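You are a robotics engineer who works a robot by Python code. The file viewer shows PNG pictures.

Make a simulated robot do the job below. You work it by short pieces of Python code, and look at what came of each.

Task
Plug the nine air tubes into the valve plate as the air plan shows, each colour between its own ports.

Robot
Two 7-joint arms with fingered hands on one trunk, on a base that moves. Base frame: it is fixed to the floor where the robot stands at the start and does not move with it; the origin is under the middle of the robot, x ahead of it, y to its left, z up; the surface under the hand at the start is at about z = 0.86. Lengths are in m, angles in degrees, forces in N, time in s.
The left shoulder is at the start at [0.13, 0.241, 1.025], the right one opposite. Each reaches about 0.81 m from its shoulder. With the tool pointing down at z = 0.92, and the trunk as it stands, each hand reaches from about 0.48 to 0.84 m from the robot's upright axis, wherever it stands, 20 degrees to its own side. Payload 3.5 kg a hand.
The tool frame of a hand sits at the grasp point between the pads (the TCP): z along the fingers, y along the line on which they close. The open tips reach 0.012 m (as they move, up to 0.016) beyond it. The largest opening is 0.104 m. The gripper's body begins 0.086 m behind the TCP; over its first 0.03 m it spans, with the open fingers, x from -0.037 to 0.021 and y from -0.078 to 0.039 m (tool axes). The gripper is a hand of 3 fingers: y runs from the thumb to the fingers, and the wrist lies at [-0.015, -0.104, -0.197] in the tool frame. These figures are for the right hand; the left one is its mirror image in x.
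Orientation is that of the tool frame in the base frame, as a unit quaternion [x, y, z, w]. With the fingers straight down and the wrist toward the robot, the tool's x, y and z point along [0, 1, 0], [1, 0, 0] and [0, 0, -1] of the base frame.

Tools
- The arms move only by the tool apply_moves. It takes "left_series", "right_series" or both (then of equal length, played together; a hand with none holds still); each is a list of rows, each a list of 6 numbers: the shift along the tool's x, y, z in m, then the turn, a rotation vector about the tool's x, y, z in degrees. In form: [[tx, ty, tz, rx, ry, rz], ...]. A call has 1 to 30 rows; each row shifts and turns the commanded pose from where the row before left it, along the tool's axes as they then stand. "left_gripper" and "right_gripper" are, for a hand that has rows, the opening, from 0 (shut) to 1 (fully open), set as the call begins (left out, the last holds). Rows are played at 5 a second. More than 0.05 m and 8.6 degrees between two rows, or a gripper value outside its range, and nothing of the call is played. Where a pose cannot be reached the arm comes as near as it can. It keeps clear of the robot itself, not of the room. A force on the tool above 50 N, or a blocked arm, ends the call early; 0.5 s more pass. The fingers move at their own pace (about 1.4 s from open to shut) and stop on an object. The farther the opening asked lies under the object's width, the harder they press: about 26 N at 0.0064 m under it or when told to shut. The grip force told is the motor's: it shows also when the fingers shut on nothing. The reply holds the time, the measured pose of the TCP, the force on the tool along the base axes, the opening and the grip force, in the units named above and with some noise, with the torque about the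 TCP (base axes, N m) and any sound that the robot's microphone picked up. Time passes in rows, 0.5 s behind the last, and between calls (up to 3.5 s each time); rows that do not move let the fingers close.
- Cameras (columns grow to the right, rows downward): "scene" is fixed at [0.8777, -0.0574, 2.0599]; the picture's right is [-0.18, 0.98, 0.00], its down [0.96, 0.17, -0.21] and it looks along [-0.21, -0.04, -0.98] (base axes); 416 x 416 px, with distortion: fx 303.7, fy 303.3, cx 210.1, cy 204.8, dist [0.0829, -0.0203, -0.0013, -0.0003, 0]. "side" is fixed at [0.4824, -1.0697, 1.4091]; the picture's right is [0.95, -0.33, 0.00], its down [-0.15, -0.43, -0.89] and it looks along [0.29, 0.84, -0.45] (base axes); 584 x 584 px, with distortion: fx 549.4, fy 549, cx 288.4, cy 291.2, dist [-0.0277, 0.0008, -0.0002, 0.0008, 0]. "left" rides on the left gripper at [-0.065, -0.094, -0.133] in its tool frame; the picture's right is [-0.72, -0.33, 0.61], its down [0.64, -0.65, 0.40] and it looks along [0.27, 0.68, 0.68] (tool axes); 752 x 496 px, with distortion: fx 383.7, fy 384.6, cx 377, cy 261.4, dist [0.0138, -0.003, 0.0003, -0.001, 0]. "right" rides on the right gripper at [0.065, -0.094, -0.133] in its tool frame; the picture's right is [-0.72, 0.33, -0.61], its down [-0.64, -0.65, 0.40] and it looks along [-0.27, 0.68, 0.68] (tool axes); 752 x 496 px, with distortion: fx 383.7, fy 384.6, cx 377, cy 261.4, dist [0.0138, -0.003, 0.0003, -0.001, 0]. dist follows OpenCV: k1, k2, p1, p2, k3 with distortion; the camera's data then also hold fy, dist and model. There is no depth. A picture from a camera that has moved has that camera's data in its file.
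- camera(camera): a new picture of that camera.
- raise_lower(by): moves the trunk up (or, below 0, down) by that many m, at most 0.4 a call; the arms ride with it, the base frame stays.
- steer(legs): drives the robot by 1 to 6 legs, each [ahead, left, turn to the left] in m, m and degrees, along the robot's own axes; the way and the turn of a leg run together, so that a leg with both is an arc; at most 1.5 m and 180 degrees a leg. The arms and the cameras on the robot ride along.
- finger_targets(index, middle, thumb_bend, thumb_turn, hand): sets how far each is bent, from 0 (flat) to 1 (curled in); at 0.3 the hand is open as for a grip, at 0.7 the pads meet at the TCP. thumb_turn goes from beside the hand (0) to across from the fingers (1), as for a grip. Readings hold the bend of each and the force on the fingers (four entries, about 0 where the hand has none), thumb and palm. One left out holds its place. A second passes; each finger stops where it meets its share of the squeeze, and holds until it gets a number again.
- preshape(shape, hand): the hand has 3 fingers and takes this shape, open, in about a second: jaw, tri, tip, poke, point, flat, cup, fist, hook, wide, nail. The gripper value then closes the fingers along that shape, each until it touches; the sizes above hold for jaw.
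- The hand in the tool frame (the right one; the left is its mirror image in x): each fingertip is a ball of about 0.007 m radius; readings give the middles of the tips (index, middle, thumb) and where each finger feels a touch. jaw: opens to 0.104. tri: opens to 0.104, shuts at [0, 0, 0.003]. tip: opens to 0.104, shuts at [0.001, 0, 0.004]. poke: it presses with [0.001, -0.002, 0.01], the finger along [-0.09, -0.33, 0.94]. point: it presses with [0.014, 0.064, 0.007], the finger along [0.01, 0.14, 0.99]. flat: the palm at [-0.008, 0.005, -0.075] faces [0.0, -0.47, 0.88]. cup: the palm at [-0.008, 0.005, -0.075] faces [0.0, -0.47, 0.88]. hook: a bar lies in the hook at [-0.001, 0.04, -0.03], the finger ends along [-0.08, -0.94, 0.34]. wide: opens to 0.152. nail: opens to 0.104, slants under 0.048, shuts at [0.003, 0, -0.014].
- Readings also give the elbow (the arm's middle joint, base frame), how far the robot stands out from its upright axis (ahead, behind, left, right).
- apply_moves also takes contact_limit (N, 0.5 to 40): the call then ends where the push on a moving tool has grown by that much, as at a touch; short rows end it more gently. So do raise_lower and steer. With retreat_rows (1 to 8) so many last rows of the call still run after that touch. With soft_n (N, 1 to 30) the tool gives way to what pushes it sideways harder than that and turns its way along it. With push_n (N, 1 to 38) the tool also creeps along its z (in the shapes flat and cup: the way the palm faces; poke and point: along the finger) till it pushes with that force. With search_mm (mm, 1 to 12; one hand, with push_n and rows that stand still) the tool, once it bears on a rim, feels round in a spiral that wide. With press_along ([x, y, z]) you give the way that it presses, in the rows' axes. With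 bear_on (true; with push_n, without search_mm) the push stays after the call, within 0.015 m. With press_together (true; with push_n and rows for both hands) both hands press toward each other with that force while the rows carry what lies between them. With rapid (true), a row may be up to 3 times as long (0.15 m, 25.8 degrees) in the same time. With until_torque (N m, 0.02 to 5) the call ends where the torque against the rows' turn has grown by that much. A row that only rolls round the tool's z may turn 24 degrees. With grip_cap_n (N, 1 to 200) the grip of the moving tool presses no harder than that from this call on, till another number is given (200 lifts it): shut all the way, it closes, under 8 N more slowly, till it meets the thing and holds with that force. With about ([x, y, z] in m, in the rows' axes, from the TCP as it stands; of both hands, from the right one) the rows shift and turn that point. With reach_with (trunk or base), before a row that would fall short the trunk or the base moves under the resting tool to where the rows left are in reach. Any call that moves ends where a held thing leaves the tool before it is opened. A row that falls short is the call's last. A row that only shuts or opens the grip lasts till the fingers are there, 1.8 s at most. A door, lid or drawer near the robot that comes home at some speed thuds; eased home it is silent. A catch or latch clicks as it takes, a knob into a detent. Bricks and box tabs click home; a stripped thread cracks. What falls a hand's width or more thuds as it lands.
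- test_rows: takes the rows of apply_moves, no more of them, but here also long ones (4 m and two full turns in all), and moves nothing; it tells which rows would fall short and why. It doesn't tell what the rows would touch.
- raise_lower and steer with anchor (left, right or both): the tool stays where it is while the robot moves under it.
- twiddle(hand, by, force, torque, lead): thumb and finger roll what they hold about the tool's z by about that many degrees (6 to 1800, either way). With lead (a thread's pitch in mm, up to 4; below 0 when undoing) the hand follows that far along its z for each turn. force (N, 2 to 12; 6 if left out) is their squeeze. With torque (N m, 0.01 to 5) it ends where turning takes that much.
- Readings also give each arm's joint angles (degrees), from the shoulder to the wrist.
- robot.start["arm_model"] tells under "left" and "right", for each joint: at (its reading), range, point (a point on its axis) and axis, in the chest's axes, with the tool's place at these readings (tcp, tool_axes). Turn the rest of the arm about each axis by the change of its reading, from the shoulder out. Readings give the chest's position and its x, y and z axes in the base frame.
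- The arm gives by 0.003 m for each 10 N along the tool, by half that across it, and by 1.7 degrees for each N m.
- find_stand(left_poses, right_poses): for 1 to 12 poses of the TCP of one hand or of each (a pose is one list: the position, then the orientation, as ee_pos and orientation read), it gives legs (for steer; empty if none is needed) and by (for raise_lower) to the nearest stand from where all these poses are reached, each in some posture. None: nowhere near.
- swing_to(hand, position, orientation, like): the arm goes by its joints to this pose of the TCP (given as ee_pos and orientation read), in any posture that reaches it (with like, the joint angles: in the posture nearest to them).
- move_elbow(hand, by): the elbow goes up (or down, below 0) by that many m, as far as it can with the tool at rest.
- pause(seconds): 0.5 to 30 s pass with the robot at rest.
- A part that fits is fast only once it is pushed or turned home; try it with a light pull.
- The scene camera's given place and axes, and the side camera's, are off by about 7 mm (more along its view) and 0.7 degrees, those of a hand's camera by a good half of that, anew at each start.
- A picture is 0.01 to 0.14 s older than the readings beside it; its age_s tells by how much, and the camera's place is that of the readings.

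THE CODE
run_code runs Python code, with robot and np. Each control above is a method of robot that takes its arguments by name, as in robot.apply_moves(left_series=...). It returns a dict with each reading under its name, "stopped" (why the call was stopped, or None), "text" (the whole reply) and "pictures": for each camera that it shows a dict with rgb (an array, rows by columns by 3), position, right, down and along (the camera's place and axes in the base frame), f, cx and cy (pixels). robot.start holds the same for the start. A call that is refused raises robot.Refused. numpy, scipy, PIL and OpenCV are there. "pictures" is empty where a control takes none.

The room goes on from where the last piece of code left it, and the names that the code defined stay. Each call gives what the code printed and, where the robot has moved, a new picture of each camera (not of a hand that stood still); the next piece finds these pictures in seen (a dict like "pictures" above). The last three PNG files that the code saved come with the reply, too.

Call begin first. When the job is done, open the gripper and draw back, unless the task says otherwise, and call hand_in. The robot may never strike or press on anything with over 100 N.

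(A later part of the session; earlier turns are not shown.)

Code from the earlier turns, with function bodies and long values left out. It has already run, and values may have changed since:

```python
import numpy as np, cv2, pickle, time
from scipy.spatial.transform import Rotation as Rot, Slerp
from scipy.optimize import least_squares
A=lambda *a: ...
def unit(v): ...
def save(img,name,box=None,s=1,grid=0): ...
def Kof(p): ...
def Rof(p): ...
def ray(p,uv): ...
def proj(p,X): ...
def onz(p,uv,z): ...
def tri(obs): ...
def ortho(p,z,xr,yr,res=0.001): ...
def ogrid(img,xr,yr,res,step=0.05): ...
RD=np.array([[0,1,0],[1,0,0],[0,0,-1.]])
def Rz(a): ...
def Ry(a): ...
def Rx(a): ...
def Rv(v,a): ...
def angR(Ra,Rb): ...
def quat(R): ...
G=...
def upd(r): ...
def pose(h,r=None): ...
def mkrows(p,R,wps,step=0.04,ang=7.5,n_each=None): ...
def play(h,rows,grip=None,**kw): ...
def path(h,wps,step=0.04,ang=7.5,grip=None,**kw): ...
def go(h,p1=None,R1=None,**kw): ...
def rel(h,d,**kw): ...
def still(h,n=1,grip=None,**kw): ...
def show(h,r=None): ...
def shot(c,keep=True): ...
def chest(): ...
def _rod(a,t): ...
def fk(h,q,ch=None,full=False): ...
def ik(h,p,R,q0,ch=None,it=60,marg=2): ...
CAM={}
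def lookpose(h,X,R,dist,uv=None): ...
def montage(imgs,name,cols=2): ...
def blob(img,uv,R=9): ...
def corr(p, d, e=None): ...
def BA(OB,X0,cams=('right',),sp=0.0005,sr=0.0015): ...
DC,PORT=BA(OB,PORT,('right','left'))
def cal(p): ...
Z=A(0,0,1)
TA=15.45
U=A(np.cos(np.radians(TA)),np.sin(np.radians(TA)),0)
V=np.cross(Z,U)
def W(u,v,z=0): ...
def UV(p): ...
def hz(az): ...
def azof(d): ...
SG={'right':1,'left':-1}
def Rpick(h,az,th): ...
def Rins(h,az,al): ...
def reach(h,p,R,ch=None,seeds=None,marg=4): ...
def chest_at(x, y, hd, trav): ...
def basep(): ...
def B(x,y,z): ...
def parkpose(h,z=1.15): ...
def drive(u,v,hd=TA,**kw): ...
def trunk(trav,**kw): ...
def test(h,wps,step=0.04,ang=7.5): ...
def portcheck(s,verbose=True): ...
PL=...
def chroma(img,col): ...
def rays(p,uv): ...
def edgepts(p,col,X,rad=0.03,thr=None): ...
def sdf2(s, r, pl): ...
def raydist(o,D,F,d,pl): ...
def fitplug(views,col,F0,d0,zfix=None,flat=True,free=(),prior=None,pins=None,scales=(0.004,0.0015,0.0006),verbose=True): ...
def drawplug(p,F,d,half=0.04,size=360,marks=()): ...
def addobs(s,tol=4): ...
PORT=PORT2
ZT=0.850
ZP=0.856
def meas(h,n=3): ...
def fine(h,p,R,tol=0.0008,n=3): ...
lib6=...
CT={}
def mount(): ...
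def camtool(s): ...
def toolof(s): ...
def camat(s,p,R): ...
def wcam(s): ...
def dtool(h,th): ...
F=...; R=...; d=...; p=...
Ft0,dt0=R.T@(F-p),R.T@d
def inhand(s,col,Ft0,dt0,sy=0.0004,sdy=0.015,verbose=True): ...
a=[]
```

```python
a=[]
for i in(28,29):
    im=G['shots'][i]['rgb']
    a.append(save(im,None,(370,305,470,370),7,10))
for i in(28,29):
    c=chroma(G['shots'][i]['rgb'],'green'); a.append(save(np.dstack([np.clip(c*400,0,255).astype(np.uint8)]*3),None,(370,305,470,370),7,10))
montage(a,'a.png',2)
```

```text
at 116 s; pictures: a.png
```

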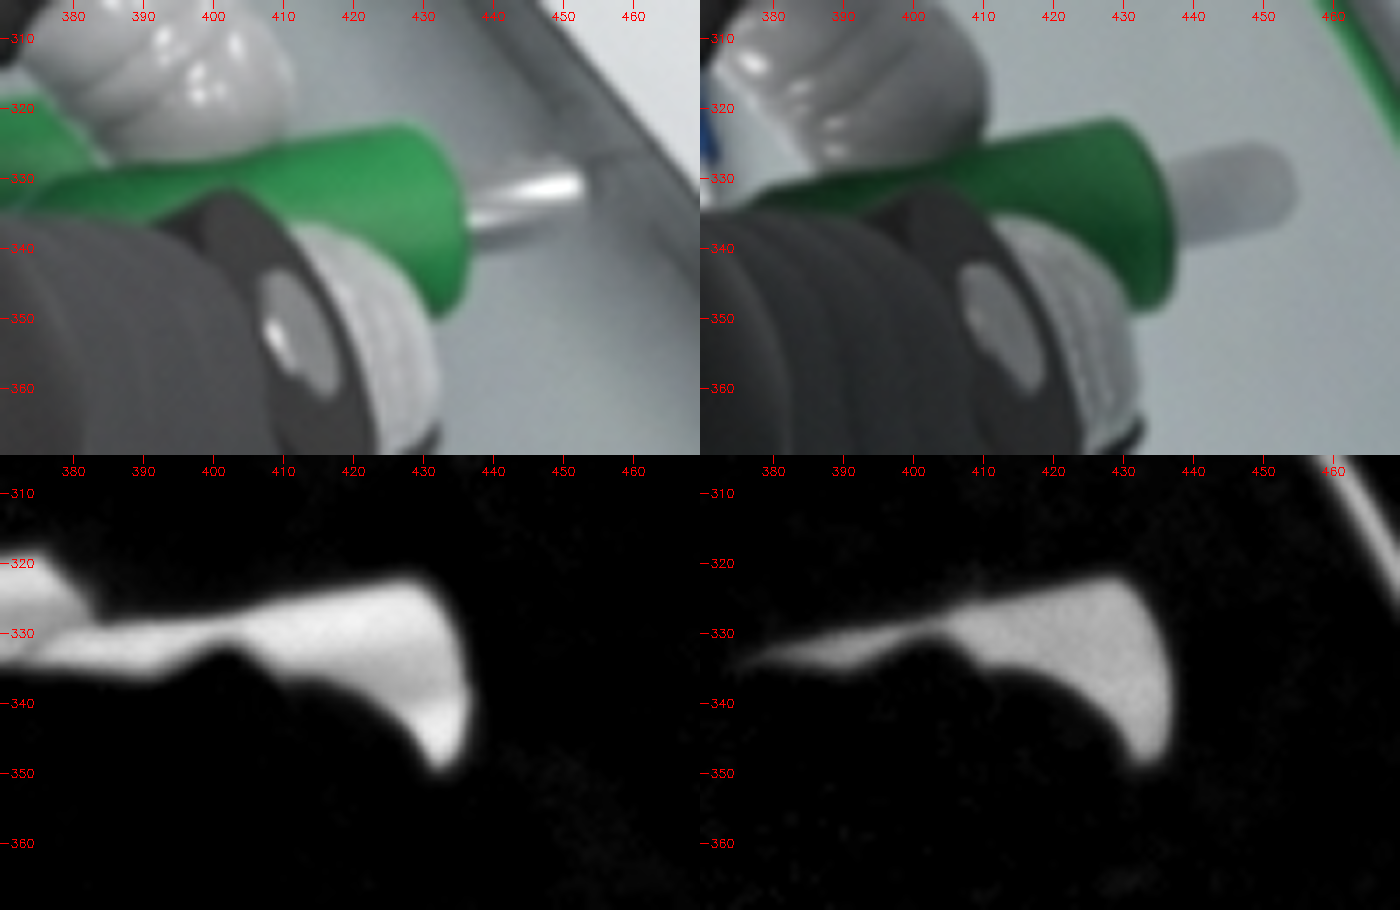

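```python
lib7=r'''
PL.update(pin=0.012)
def upright(R,dt):
    d=R@dt; ax=np.cross(d,-Z); n=np.linalg.norm(ax)
    return R if n<1e-9 else Rot.from_rotvec(ax/n*np.arcsin(min(1,n))).as_matrix()@R
def portfix(s,verbose=False):
    # refine this picture's tool pose by the free ports that it shows
    p,R=toolof(s); c=camat(s,p,R); o=[]
    for n,X in PORT.items():
        if n in G.get('used',()): continue
        v=X-c['position']
        if v@c['along']<0.05 or -v[2]/np.linalg.norm(v)<0.15: continue
        uv=proj(c,X); rr=int(max(9,min(20,0.009/np.linalg.norm(v)*384)))
        b=blob(s['rgb'],uv,rr) if (0<uv[0]<752 and 0<uv[1]<496) else None
        if b is not None and np.linalg.norm(b-uv)<max(2.0,0.003/np.linalg.norm(v)*384): o.append((n,b))
    if not o: return p,R,[]
    X=np.array([PORT[n] for n,_ in o]); Uv=np.array([b for _,b in o])
    def f(x): return np.r_[(proj(camat(s,p+x[:3],Rot.from_rotvec(x[3:]).as_matrix()@R),X)-Uv).ravel()/0.25,x[:3]/0.0008,x[3:]/0.002]
    r=least_squares(f,np.zeros(6),x_scale=0.001,loss='cauchy',f_scale=2); x=r.x
    if verbose: print(' portfix',(x*1000).round(1),[n for n,_ in o],'res',np.abs(r.fun[:-6]*0.25).max().round(2))
    return p+x[:3],Rot.from_rotvec(x[3:]).as_matrix()@R,[n for n,_ in o]
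def aimpic(s,p,R,Ft,dt,port,half=0.03,size=450):
    c=camat(s,p,R); tip=p+R@(Ft+dt*PL['pin']); below=tip.copy(); below[2]=PORT[port][2]
    return drawplug(c,p+R@Ft,R@dt,half,size,marks=[below])
'''
exec(lib7); open('lib7.py','w').write(lib7); G['used']=set()
h='left'; port='LIFTf'
dt=unit([-np.cos(np.radians(45.5)),-0.03,np.sin(np.radians(45.5))]); Ft=A(-0.0074,0.0005,0.0177)
R=upright(pose(h)[1],dt); tipt=Ft+dt*PL['pin']
p=PORT[port]+A(0,0,0.008)-R@tipt
print(test(h,[(p+A(0,0,0.03),R),(p,R),(p-A(0,0,0.02),R)]))
path(h,[(p+A(0,0,0.03),R),(p,R)],step=0.015); still(h,2); show(h)
s=shot(h); pp,RR,o=portfix(s,True); print('tip err',(pp+RR@tipt-PORT[port])*1000)
inhand(s,'green',Ft0,dt0)
save(aimpic(s,pp,RR,Ft,dt,port,0.04,700),'a.png')
```

```text
every row is in reach
left fingertips at the last pose, as now bent (base frame): [[0.526, -0.069, 0.914], [0.508, -0.105, 0.964], [0.505, -0.068, 0.914]]
left t 118.7 p [0.5157, -0.0715, 0.9376] F [-0.2, 0.4, 0.0] T [0.01, -0.02, 0.02] w 0.0091 ff [8.6, 0.0, 0.0, 0.0, 9.2, 0.0] q [113.8, -10.8, -105.9, 107.2, 58.9, -111.8, 79.5]
 portfix [-0.1 -0.2  0.8 -1.  -1.2  0.4] ['IN', 'LIFTf', 'LIFTr', 'STOPf', 'STOPr'] res 0.17
tip err [ 1.544  -0.4618  8.4964]
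in hand F [-6.4434  0.2174 18.0909] d [-0.6068 -0.0422  0.7937] theta 52.6 tip [-13.7256  -0.2889  27.6153]
at 119 s; pictures: scene, left, side, a.png
```

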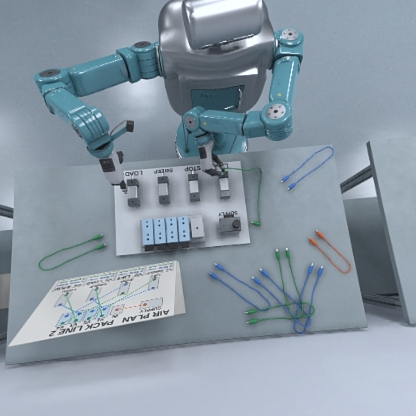

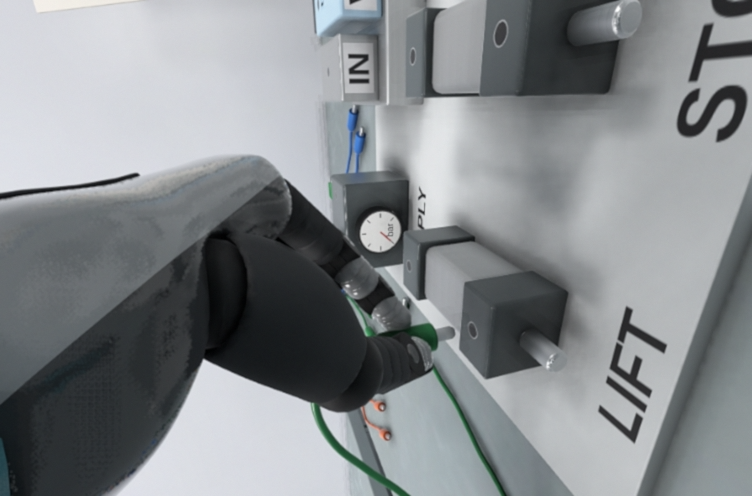

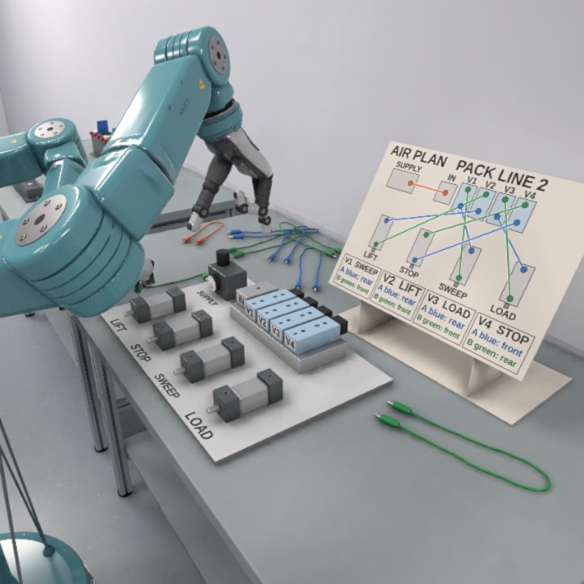

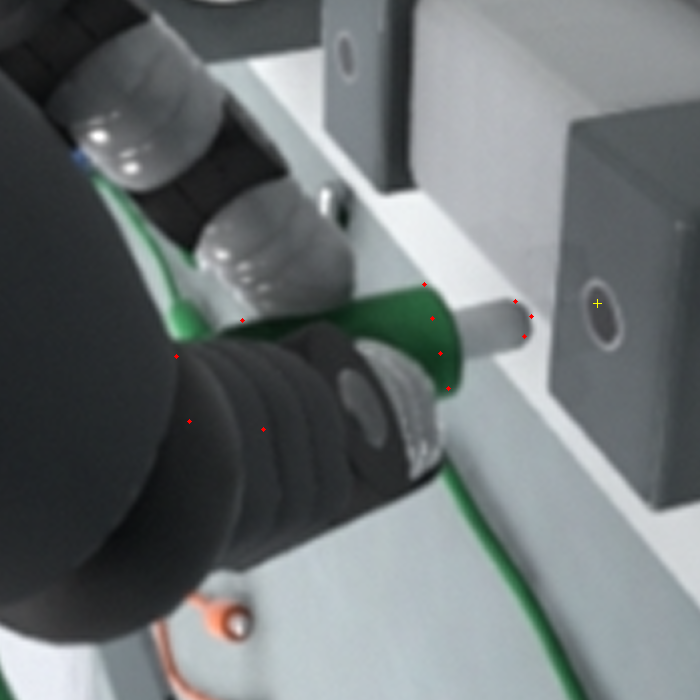

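```python
dt=unit([-np.cos(np.radians(48)),-0.035,np.sin(np.radians(48))]); Ft=A(-0.0068,0.0003,0.0179); tipt=Ft+dt*PL['pin']
e=pp+RR@tipt-PORT[port]; print(e*1000)
rel(h,(-e[0],-e[1],-0.004)); still(h,1)
z0=pose(h)[0][2]
r=rel(h,(0,0,-0.018),step=0.001,contact_limit=4); show(h); print('went',pose(h)[0][2]-z0, r.get('left_touch'))
s=shot(h); pp,RR,o=portfix(s,True); print('tip err',(pp+RR@tipt-PORT[port])*1000)
inhand(s,'green',Ft0,dt0)
save(aimpic(s,pp,RR,Ft,dt,port,0.04,700),'a.png')
```

```text
[1.3591 0.6478 8.7753]
STOPPED: stopped in row 7 (left hand): the held thing left the tool; the commanded pose is now the measured one
left t 121.5 p [0.5141, -0.0715, 0.9291] F [-0.3, 0.8, -0.4] T [-0.02, 0.0, 0.01] w 0.0 ff [0.0, 0.0, 0.0, 0.1, 0.1, 0.1] q [109.3, -10.4, -104.6, 107.0, 54.8, -114.9, 78.0]
went -0.0032999999999999696 None
 portfix [ 0.1 -1.   0.7 -1.3  0.2 -0.1] ['IN', 'LIFTf', 'STOPf', 'STOPr'] res 0.09
tip err [-0.268  -0.6062 -0.1404]
in hand F [-6.748   0.5335 17.7223] d [-0.6422 -0.0356  0.7657] theta 50.0 tip [-14.4548   0.1066  26.9105]
at 122 s; pictures: scene, left, side, a.png
```

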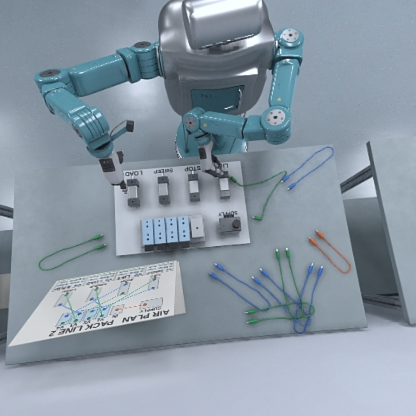

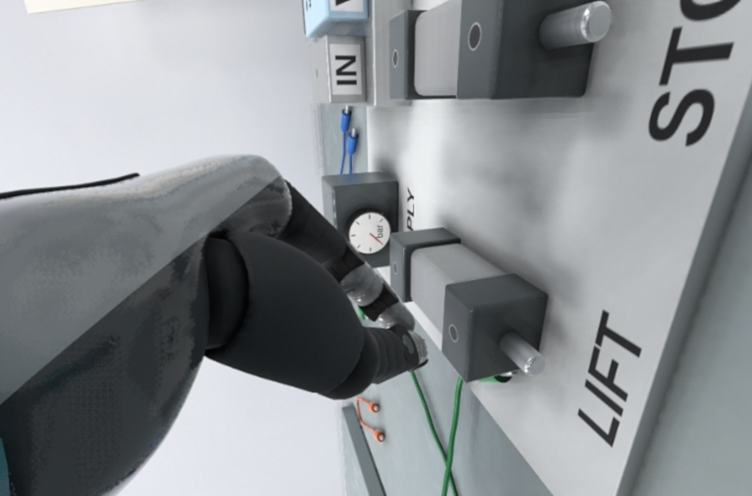

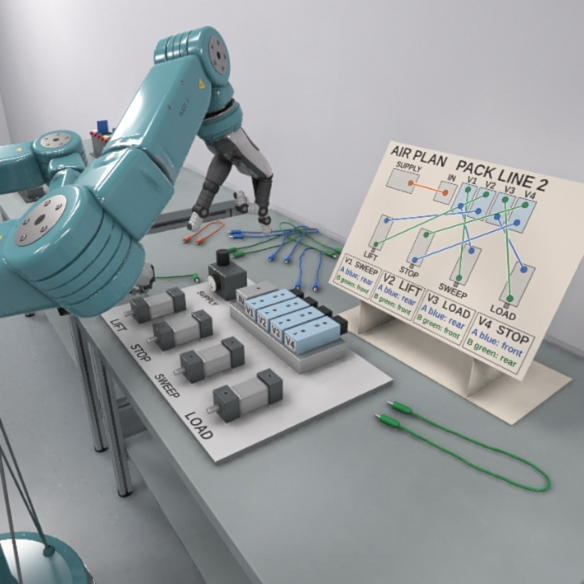

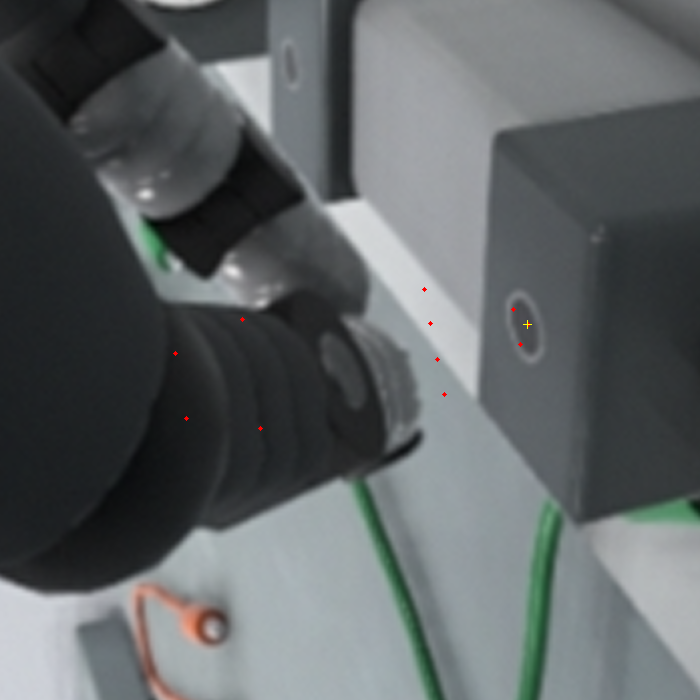

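```python
h='left'
rel(h,(0,0,0.09),grip=0.3)
R=Rz(TA)@Ry(10)@RD
p=lookpose('left',A(0.57,0.05,0.86),R,0.34); print(p)
go(h,p,R); still(h,2); s=shot(h)
xr,yr=(0.42,0.78),(-0.12,0.28)
save(ogrid(ortho(wcam(s),0.86,xr,yr,0.0005),xr,yr,0.0005,0.05),'a.png')
print(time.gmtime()[3:6])
```

```text
[0.4972 0.1162 1.029 ]
(3, 14, 45)
at 127 s; pictures: scene, left, side, a.png
```

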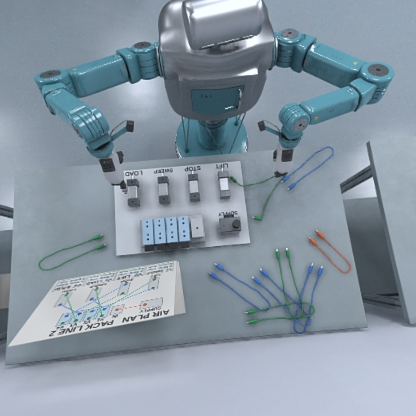

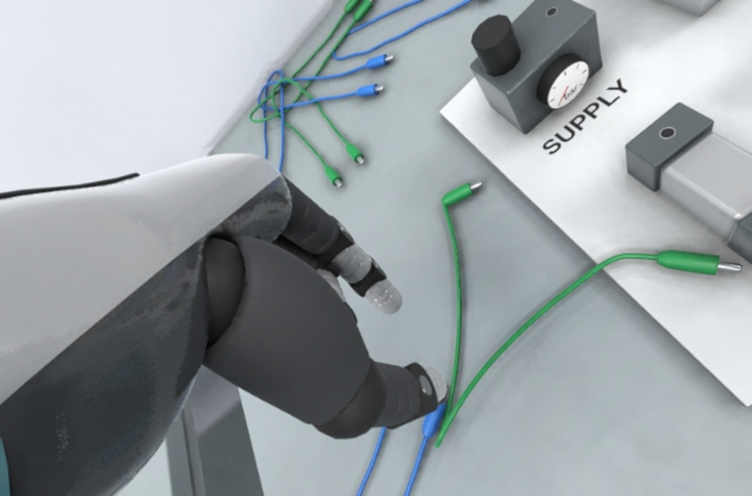

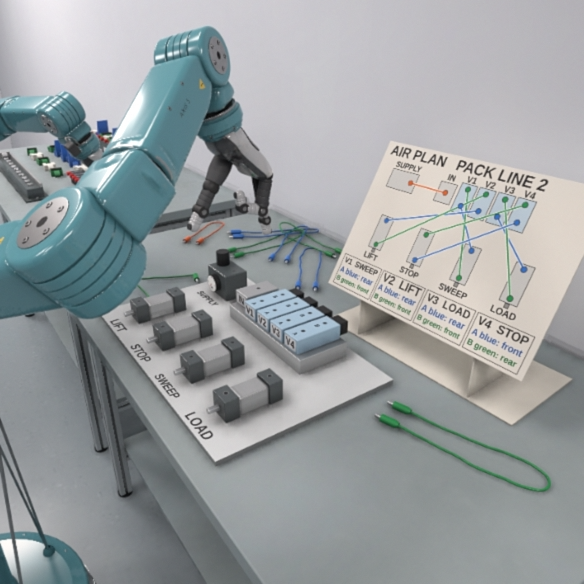

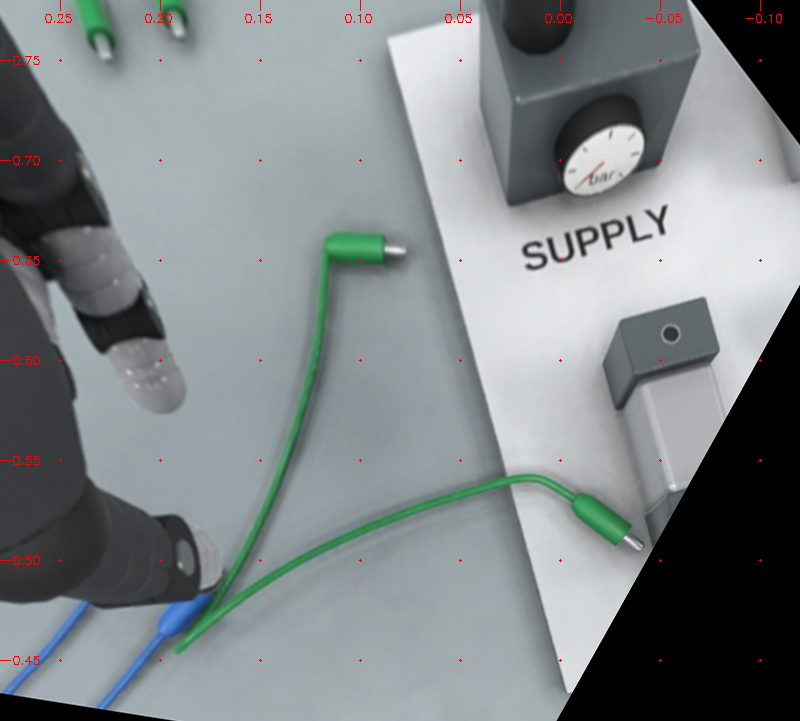

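```python
h='left'
F,d=fitplug([wcam(s)],'green',onz(wcam(s),(470,190),ZP),hz(-91),zfix=ZP)
upd(robot.preshape(shape='nail',hand=h))
R=Rpick(h,azof(d),0); c=F-d*0.011
r=still(h,1,grip=0.22); r=still(h,2); ft=A(r[h+'_fingertips']); tc=(ft[0]+ft[2])/2; print(ft,r[h+'_gripper_width'])
pg=c-R@A(tc[0],0,tc[2]); pg[2]=ZT+0.008+tc[2]
print(test(h,[(pg+A(0,0,0.06),R),(pg,R)]))
go(h,pg+A(0,0,0.06),R); still(h,1); s=shot(h)
F,d=fitplug([wcam(s)],'green',F,d,zfix=ZP); c=F-d*0.011; R=Rpick(h,azof(d),0); pg=c-R@A(tc[0],0,tc[2]); pg[2]=ZT+0.008+tc[2]
go(h,pg+A(0,0,0.008),R); still(h,1); s=shot(h); a=[drawplug(wcam(s),F,d,0.04,450)]
r=rel(h,(0,0,-0.014),step=0.002,contact_limit=2); show(h); print(r[h+'_fingertips'],r.get(h+'_touch'))
s=shot(h); a.append(drawplug(wcam(s),F,d,0.04,450))
r=still(h,6,grip=0.0,grip_cap_n=5,push_n=3); show(h); print(r[h+'_fingertips'],r.get(h+'_touch'))
s=shot(h); a.append(drawplug(wcam(s),F,d,0.04,450)); p0=pose(h)[0]
r=rel(h,(0,0,0.03),step=0.008); r=still(h,2); show(h); print(r[h+'_fingertips'],r.get(h+'_touch'))
s=shot(h); a.append(drawplug(wcam(s),F+pose(h)[0]-p0,d,0.04,450))
montage(a,'a.png',2)
```

```text
fit F [0.6584 0.0896 0.856 ] az -91.9 el -0.0 [(91, 0.29)] {}
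[[-0.003   0.0189 -0.0142]
 [ 0.0084 -0.0038 -0.0465]
 [-0.002  -0.0188 -0.0152]] 0.0229
every row is in reach
left fingertips at the last pose, as now bent (base frame): [[0.678, 0.1, 0.859], [0.656, 0.113, 0.892], [0.64, 0.102, 0.86]]
fit F [0.6576 0.089  0.856 ] az -91.9 el -0.0 [(164, 0.33)] {}
STOPPED: stopped in row 7 (left hand): the force on the tool changed by as much as was asked; the commanded pose now lies on the row's line, as far along as the tool got
left t 135.5 p [0.6618, 0.1042, 0.8432] F [-0.7, -0.1, 0.9] T [0.0, -0.03, -0.03] w 0.0224 ff [1.4, 0.0, 0.0, 0.0, 0.0, 0.0] q [95.6, 32.4, -97.9, 88.8, 56.2, -52.5, 52.1]
[[-0.003, 0.0179, -0.0134], [0.0084, -0.0038, -0.0465], [-0.002, -0.0188, -0.0152]] [[-0.0058, 0.0134, -0.0076], None, None]
left t 138.1 p [0.6615, 0.103, 0.8434] F [-0.7, 0.0, 4.1] T [-0.03, -0.07, 0.04] w 0.0081 ff [7.5, 0.0, 0.0, 0.0, 4.2, 0.0] q [95.4, 32.3, -97.8, 88.7, 56.0, -52.5, 52.2]
[[-0.0036, 0.0104, -0.0137], [0.0088, -0.0035, -0.0561], [-0.0026, -0.013, -0.0143]] [[-0.0048, 0.0092, -0.0101], None, [-0.0019, -0.0074, -0.0148]]
left t 139.7 p [0.6601, 0.1037, 0.8714] F [0.1, -1.1, 0.2] T [0.0, 0.02, -0.02] w 0.0079 ff [4.3, 0.0, 0.1, 0.0, 4.3, 0.0] q [98.0, 33.0, -96.2, 90.3, 58.9, -55.5, 50.8]
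[[-0.004, 0.0095, -0.0135], [0.0088, -0.0035, -0.0561], [-0.0026, -0.013, -0.0143]] [[-0.0034, 0.0046, -0.0144], None, [-0.0033, -0.0081, -0.0146]]
at 140 s; pictures: scene, left, side, a.png
```

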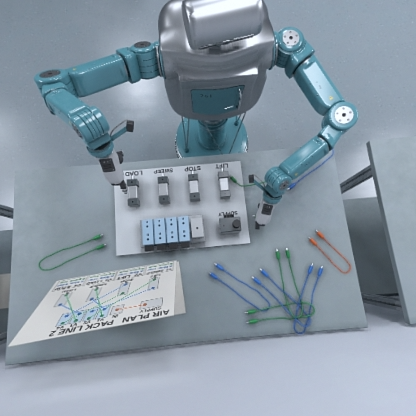

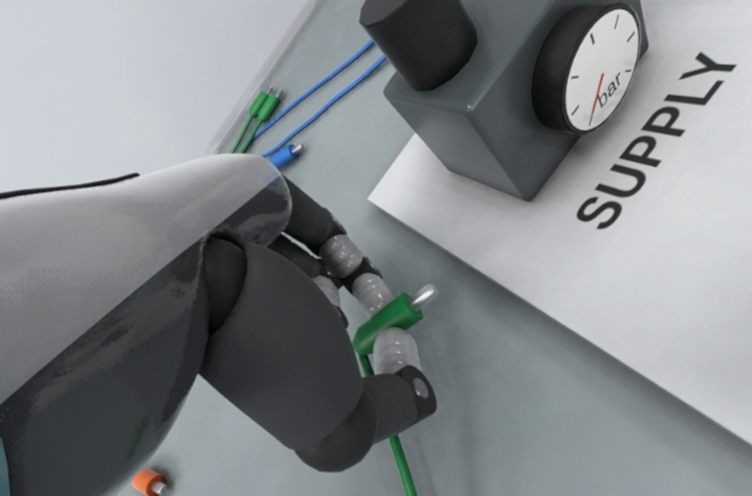

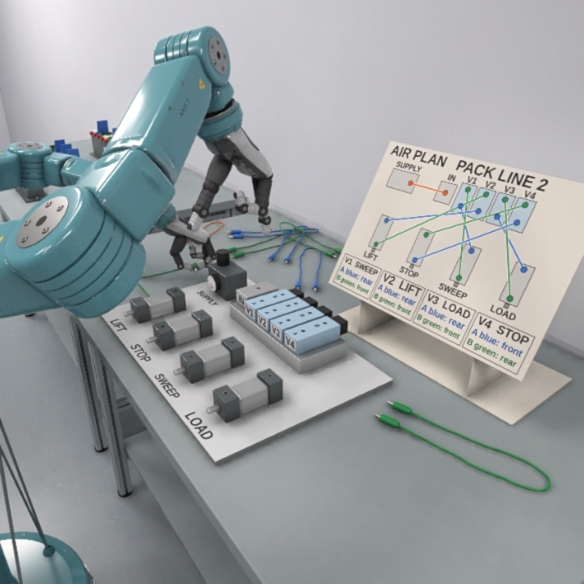

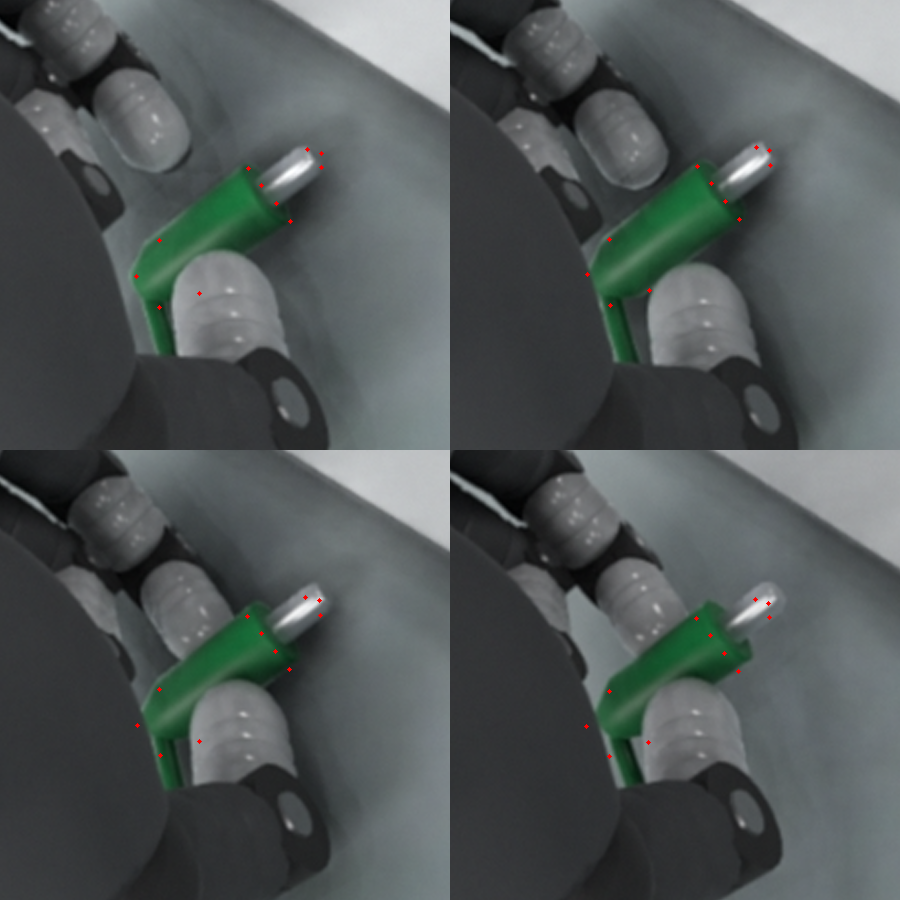

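```python
h='left'
def touch(h):
    r=G['st']; t=G['last'].get(h+'_touch'); f=lambda a:None if a is None else (A(a)*1000).round(1).tolist()
    print('  w',r[h+'_gripper_width'],'ff',r[h+'_finger forces'],'tips',f(r[h+'_fingertips']),'touch',None if t is None else [f(x) for x in t])
def free_fit(s,col,Ft0,dt0,verbose=True):
    c0=Ft0-dt0*0.013
    pr=lambda F,d:np.r_[((F-d*0.013)[1]-c0[1])/0.0007,(d[1]-dt0[1])/0.03,(F-d*0.013-c0)[[0,2]]/0.003,(d-dt0)[[0,2]]/0.3]
    F,d=fitplug([camtool(s)],col,Ft0,dt0,flat=False,prior=pr,scales=(0.003,0.0015,0.0006),verbose=False)
    if verbose: print('  in hand F',(F*1000).round(1),'d',d.round(3),'theta %.1f'%np.degrees(np.arctan2(d[2],abs(d[0]))))
    return F,d
Ft,dt=free_fit(shot(h),'green',A(-0.016,-0.0017,-0.0145),A(-1,0,0)); a=[]
r=still(h,3,grip=0.0,grip_cap_n=200); touch(h)
for i in range(3):
    s=shot(h); Ft,dt=free_fit(s,'green',Ft,dt); a.append(drawplug(camtool(s),Ft,dt,0.03,400))
    upd(robot.pause(seconds=12)); touch(h)
s=shot(h); Ft,dt=free_fit(s,'green',Ft,dt); a.append(drawplug(camtool(s),Ft,dt,0.03,400))
montage(a,'a.png',4)
```

```text
in hand F [-17.3  -3.9 -15.5] d [-0.993  0.094  0.069] theta 4.0
  w 0.0057 ff [23.9, 0.0, 0.0, 0.0, 23.7, 0.1] tips [[-3.7, 9.3, -14.0], [8.5, -3.1, -57.2], [-1.6, -11.9, -16.2]] touch [[-3.8, 4.4, -13.6], None, [-2.6, -6.8, -15.9]]
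  in hand F [-17.8  -5.5 -16.6] d [-0.937  0.178  0.302] theta 17.9
  w 0.0058 ff [25.0, 0.0, 0.0, 0.0, 24.8, 0.0] tips [[-3.7, 9.3, -14.0], [8.5, -3.1, -57.2], [-3.3, -12.0, -15.2]] touch [[-2.5, 4.4, -12.1], None, [-2.6, -7.1, -15.4]]
  in hand F [-19.   -6.1 -19.3] d [-0.953  0.241  0.184] theta 10.9
  w 0.0063 ff [24.3, 0.0, 0.0, 0.1, 23.7, 0.0] tips [[-3.9, 7.5, -15.4], [8.5, -3.1, -57.2], [-4.1, -12.6, -14.4]] touch [[-3.3, 4.3, -13.5], None, [-4.0, -8.0, -14.4]]
  in hand F [-19.5  -6.3 -19.7] d [-0.951  0.263  0.163] theta 9.7
  w 0.006 ff [24.8, 0.0, 0.0, 0.0, 24.8, 0.0] tips [[-4.3, 9.1, -13.9], [8.5, -3.1, -57.2], [-3.1, -11.4, -15.0]] touch [[-2.4, 5.6, -14.1], None, [-2.7, -7.6, -15.2]]
  in hand F [-18.8  -7.  -20.1] d [-0.913  0.294  0.281] theta 17.1
at 177 s; pictures: scene, side, a.png
```

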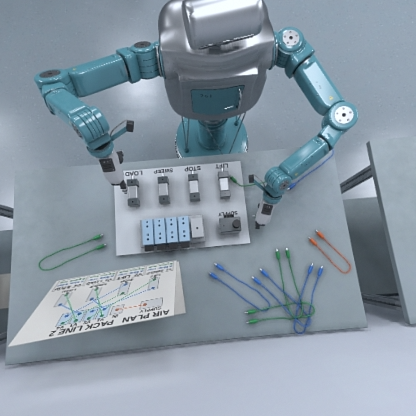

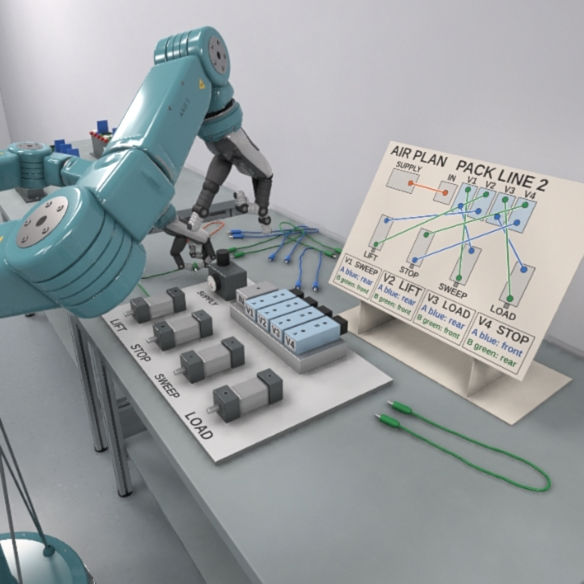

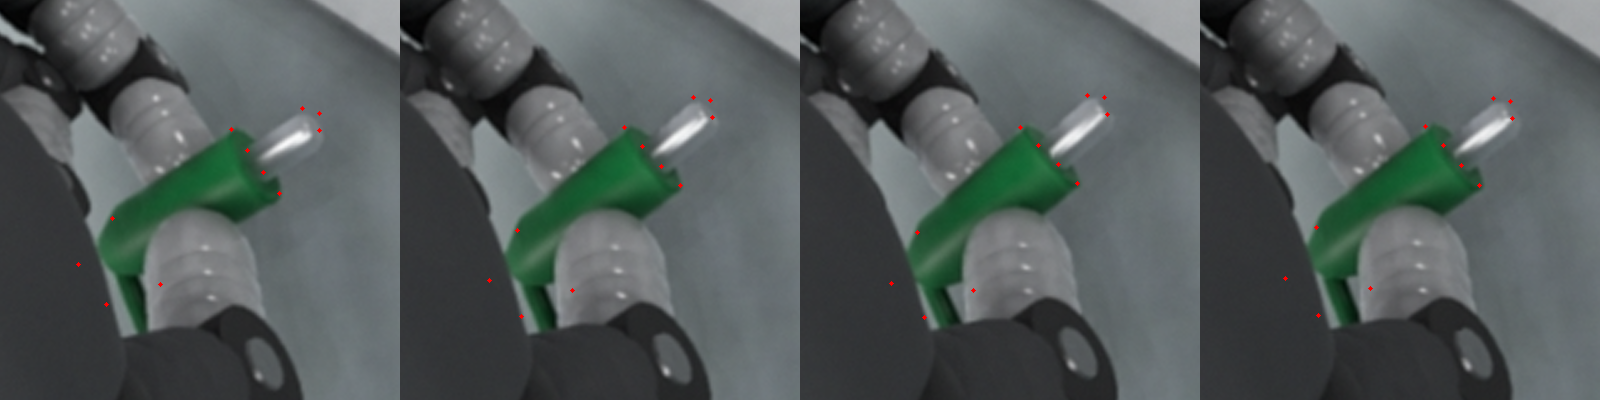

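```python
h='left'
r=still(h,3,grip=0.0,grip_cap_n=10); touch(h); print(r[h+'_bend'])
a=[save(shot(h)['rgb'],None,(310,230,470,400),2.4)]
for m in(0.92,0.88,0.84,0.80,0.76,0.72,0.68):
    r=upd(robot.finger_targets(middle=m,hand=h)); print(m,r[h+'_bend']); touch(h)
    a.append(save(shot(h)['rgb'],None,(310,230,470,400),2.4))
    if r[h+'_finger forces'][0]<1: break
montage(a,'a.png',4)
```

```text
w 0.0059 ff [10.9, 0.0, 0.1, 0.0, 11.0, 0.1] tips [[-4.4, 8.6, -13.2], [8.5, -3.1, -57.2], [-2.7, -12.8, -15.3]] touch [[-4.0, 4.8, -13.4], None, [-2.7, -7.5, -14.3]]
[0.75, 1.0, 0.5, 1.0]
0.92 [0.75, 0.98, 0.5, 1.0]
  w 0.0072 ff [10.7, 0.0, 0.1, 0.0, 11.0, 0.0] tips [[-5.1, 9.7, -13.0], [8.5, -4.8, -53.5], [-1.6, -12.9, -14.8]] touch [[-4.1, 5.1, -12.5], None, [-2.8, -7.3, -14.6]]
0.88 [0.75, 0.95, 0.5, 1.0]
  w 0.0072 ff [10.8, 0.0, 0.0, 0.0, 10.9, 0.1] tips [[-5.1, 9.7, -13.0], [9.5, -7.2, -49.0], [-1.6, -12.9, -14.8]] touch [[-4.3, 5.9, -13.5], None, [-3.0, -6.6, -14.7]]
0.84 [0.75, 0.92, 0.5, 1.0]
  w 0.0072 ff [10.8, 0.0, 0.1, 0.0, 10.7, 0.1] tips [[-5.1, 9.7, -13.0], [9.2, -8.6, -44.2], [-2.0, -11.4, -14.6]] touch [[-4.8, 5.0, -13.2], None, [-2.8, -7.0, -14.6]]
0.8 [0.75, 0.89, 0.5, 1.0]
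  w 0.0073 ff [10.7, 1.7, 0.0, 0.0, 10.2, 0.0] tips [[-5.1, 9.7, -13.0], [9.7, -9.5, -37.5], [-2.0, -11.4, -14.6]] touch [[-4.1, 5.0, -13.2], [6.7, 2.4, -18.4], [-2.6, -7.7, -15.4]]
0.76 [0.74, 0.84, 0.5, 1.0]
  w 0.0073 ff [10.0, 2.0, 0.0, 0.1, 10.0, 0.0] tips [[-5.1, 9.7, -13.0], [9.0, -5.2, -29.4], [-2.0, -11.4, -14.6]] touch [[-4.1, 5.6, -13.1], [7.2, 2.9, -16.7], [-2.7, -6.4, -14.5]]
0.72 [0.74, 0.8, 0.5, 1.0]
  w 0.0073 ff [9.1, 3.1, 0.0, 0.0, 8.3, 0.0] tips [[-4.7, 10.4, -13.0], [9.9, 1.0, -23.1], [-2.4, -12.1, -16.0]] touch [[-4.3, 4.8, -11.1], [5.8, -0.1, -16.0], [-3.3, -7.2, -12.9]]
0.68 [0.74, 0.77, 0.5, 1.0]
  w 0.0071 ff [8.5, 3.9, 0.2, 0.0, 9.8, 0.0] tips [[-4.7, 10.4, -13.0], [11.3, 6.3, -20.8], [-1.4, -12.5, -14.8]] touch [[-3.1, 5.0, -9.7], [6.2, 4.5, -14.5], [-0.8, -6.5, -12.1]]
at 184 s; pictures: scene, side, a.png
```

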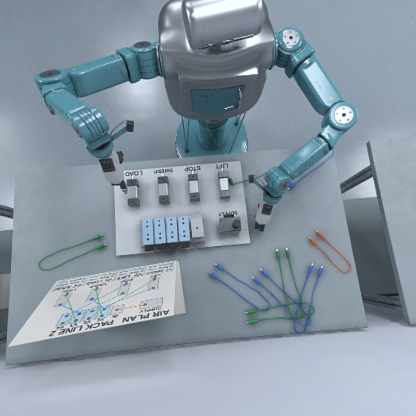

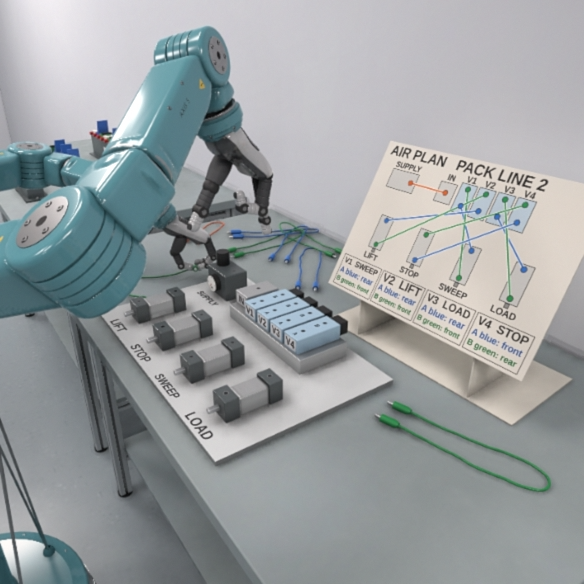

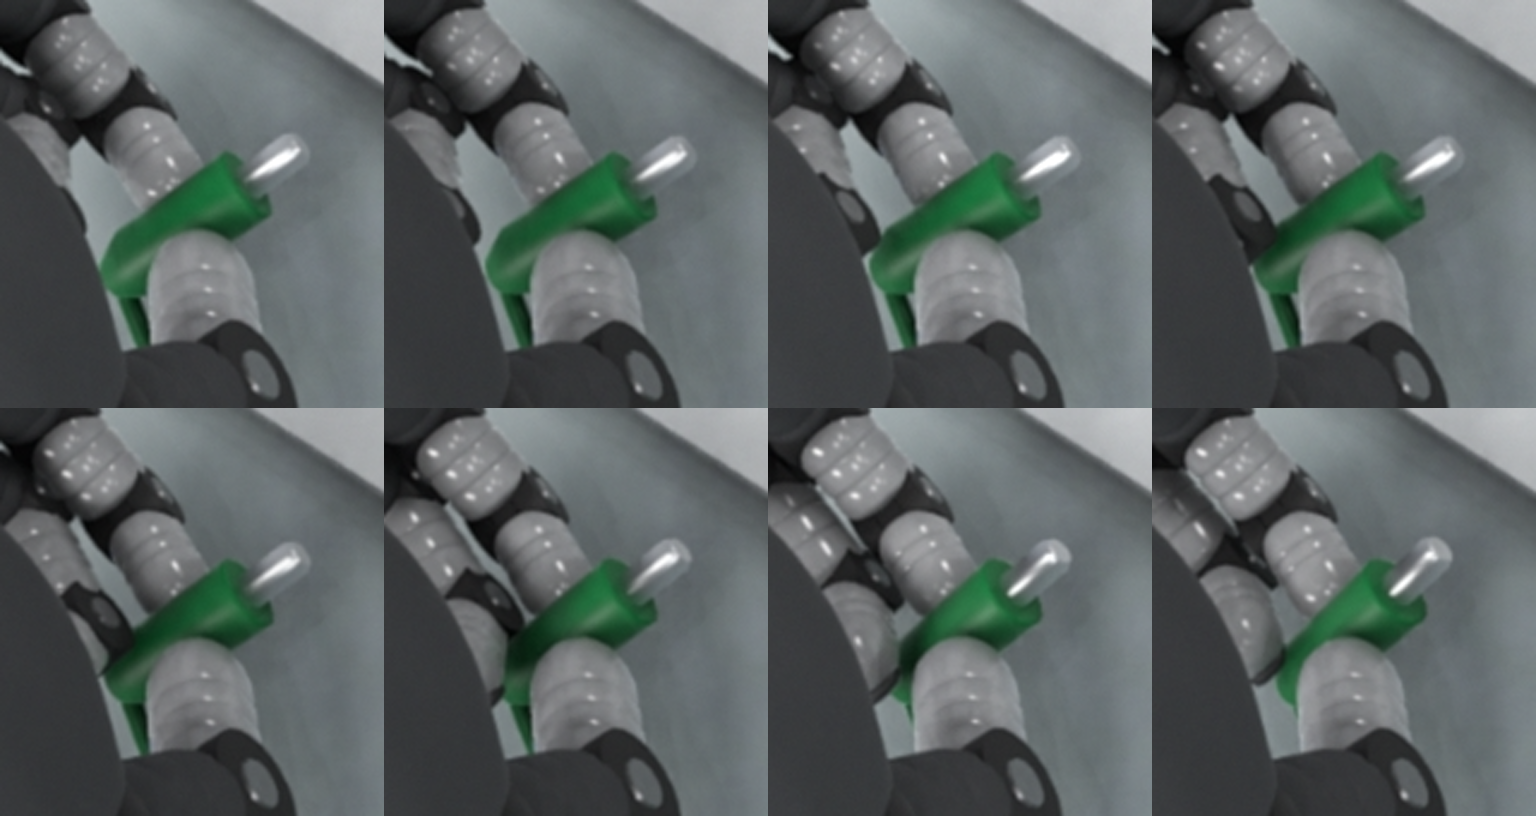

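```python
h='left'
upd(robot.finger_targets(middle=0.95,hand=h))
p,R=pose(h); rel(h,(0,0,0.848-p[2]),step=0.004,contact_limit=2)
still(h,3,grip=0.22); rel(h,(0,0,0.05),step=0.015)
R=Rz(TA)@Ry(10)@RD
go(h,lookpose('left',A(0.59,0.05,0.86),R,0.32),R); still(h,2); s=shot(h)
xr,yr=(0.42,0.78),(-0.12,0.28)
save(ogrid(ortho(wcam(s),0.856,xr,yr,0.0005),xr,yr,0.0005,0.05),'a.png')
```

```text
at 192 s; pictures: scene, left, side, a.png
```

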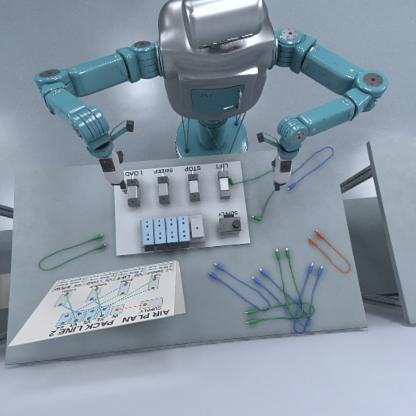

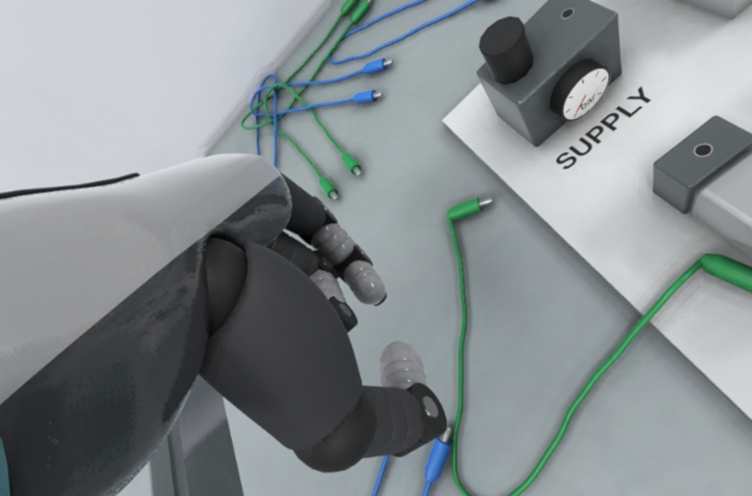

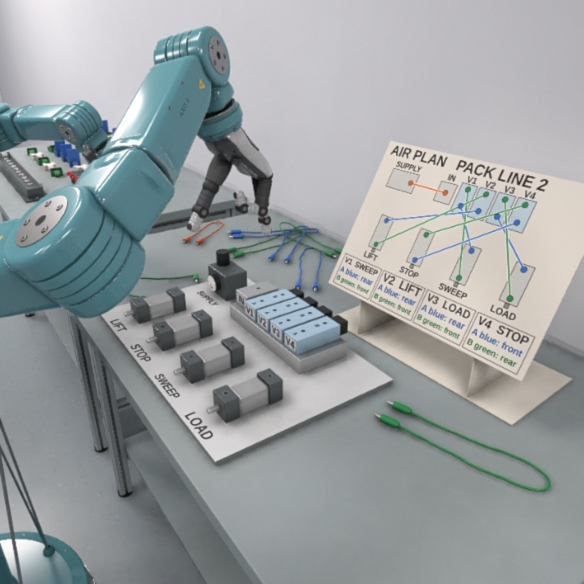

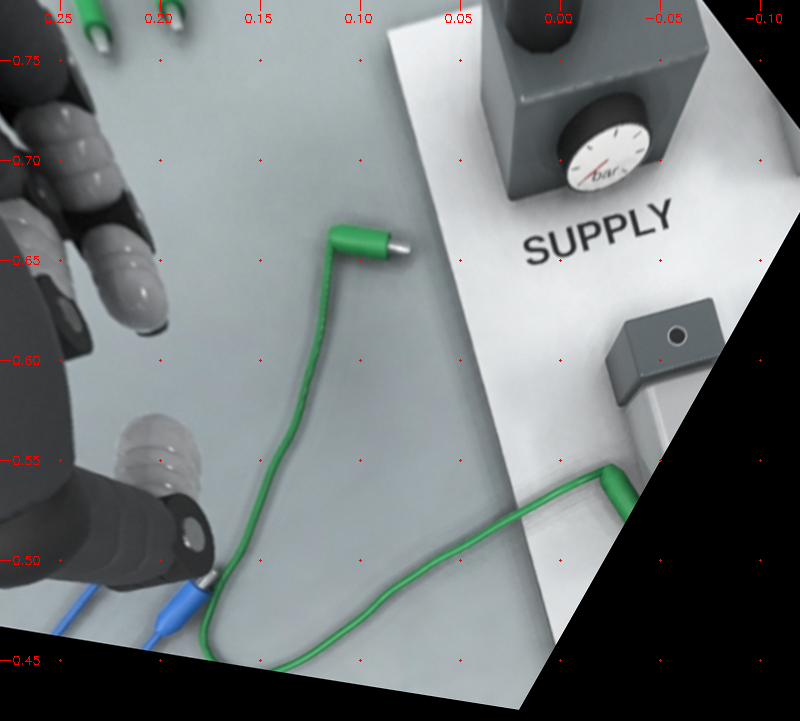

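```python
lib8=r'''
def orthoT(p,z,ur,vr,res=0.001,step=0.05):
    us=np.arange(ur[1],ur[0],-res); vs=np.arange(vr[1],vr[0],-res); X,Y=np.meshgrid(us,vs,indexing='ij')
    P=X.reshape(-1,1)*U+Y.reshape(-1,1)*V+z*Z; uv=proj(p,P); c=(P-p['position'])@Rof(p)
    uv[(c[:,2]<=0.01)|(np.hypot(c[:,0],c[:,1])>1.5*c[:,2])]=-10; uv=uv.reshape(X.shape+(2,)).astype(np.float32)
    im=cv2.remap(p['rgb'],uv[...,0],uv[...,1],cv2.INTER_CUBIC)
    return ogrid(im,ur,vr,res,step) if step else im
'''
exec(lib8); open('lib8.py','w').write(lib8)
a=[orthoT(wcam(G['shots'][1]),0.90,(0.43,0.60),(-0.36,-0.15),0.0003,0.02),orthoT(wcam(G['shots'][1]),0.92,(0.62,0.79),(-0.36,-0.15),0.0003,0.02),
orthoT(wcam(G['shots'][4]),0.90,(0.43,0.60),(-0.61,-0.40),0.0003,0.02),orthoT(wcam(G['shots'][4]),0.92,(0.62,0.79),(-0.56,-0.35),0.0003,0.02)]
montage(a,'a.png')
```

```text
at 192 s; pictures: a.png
```

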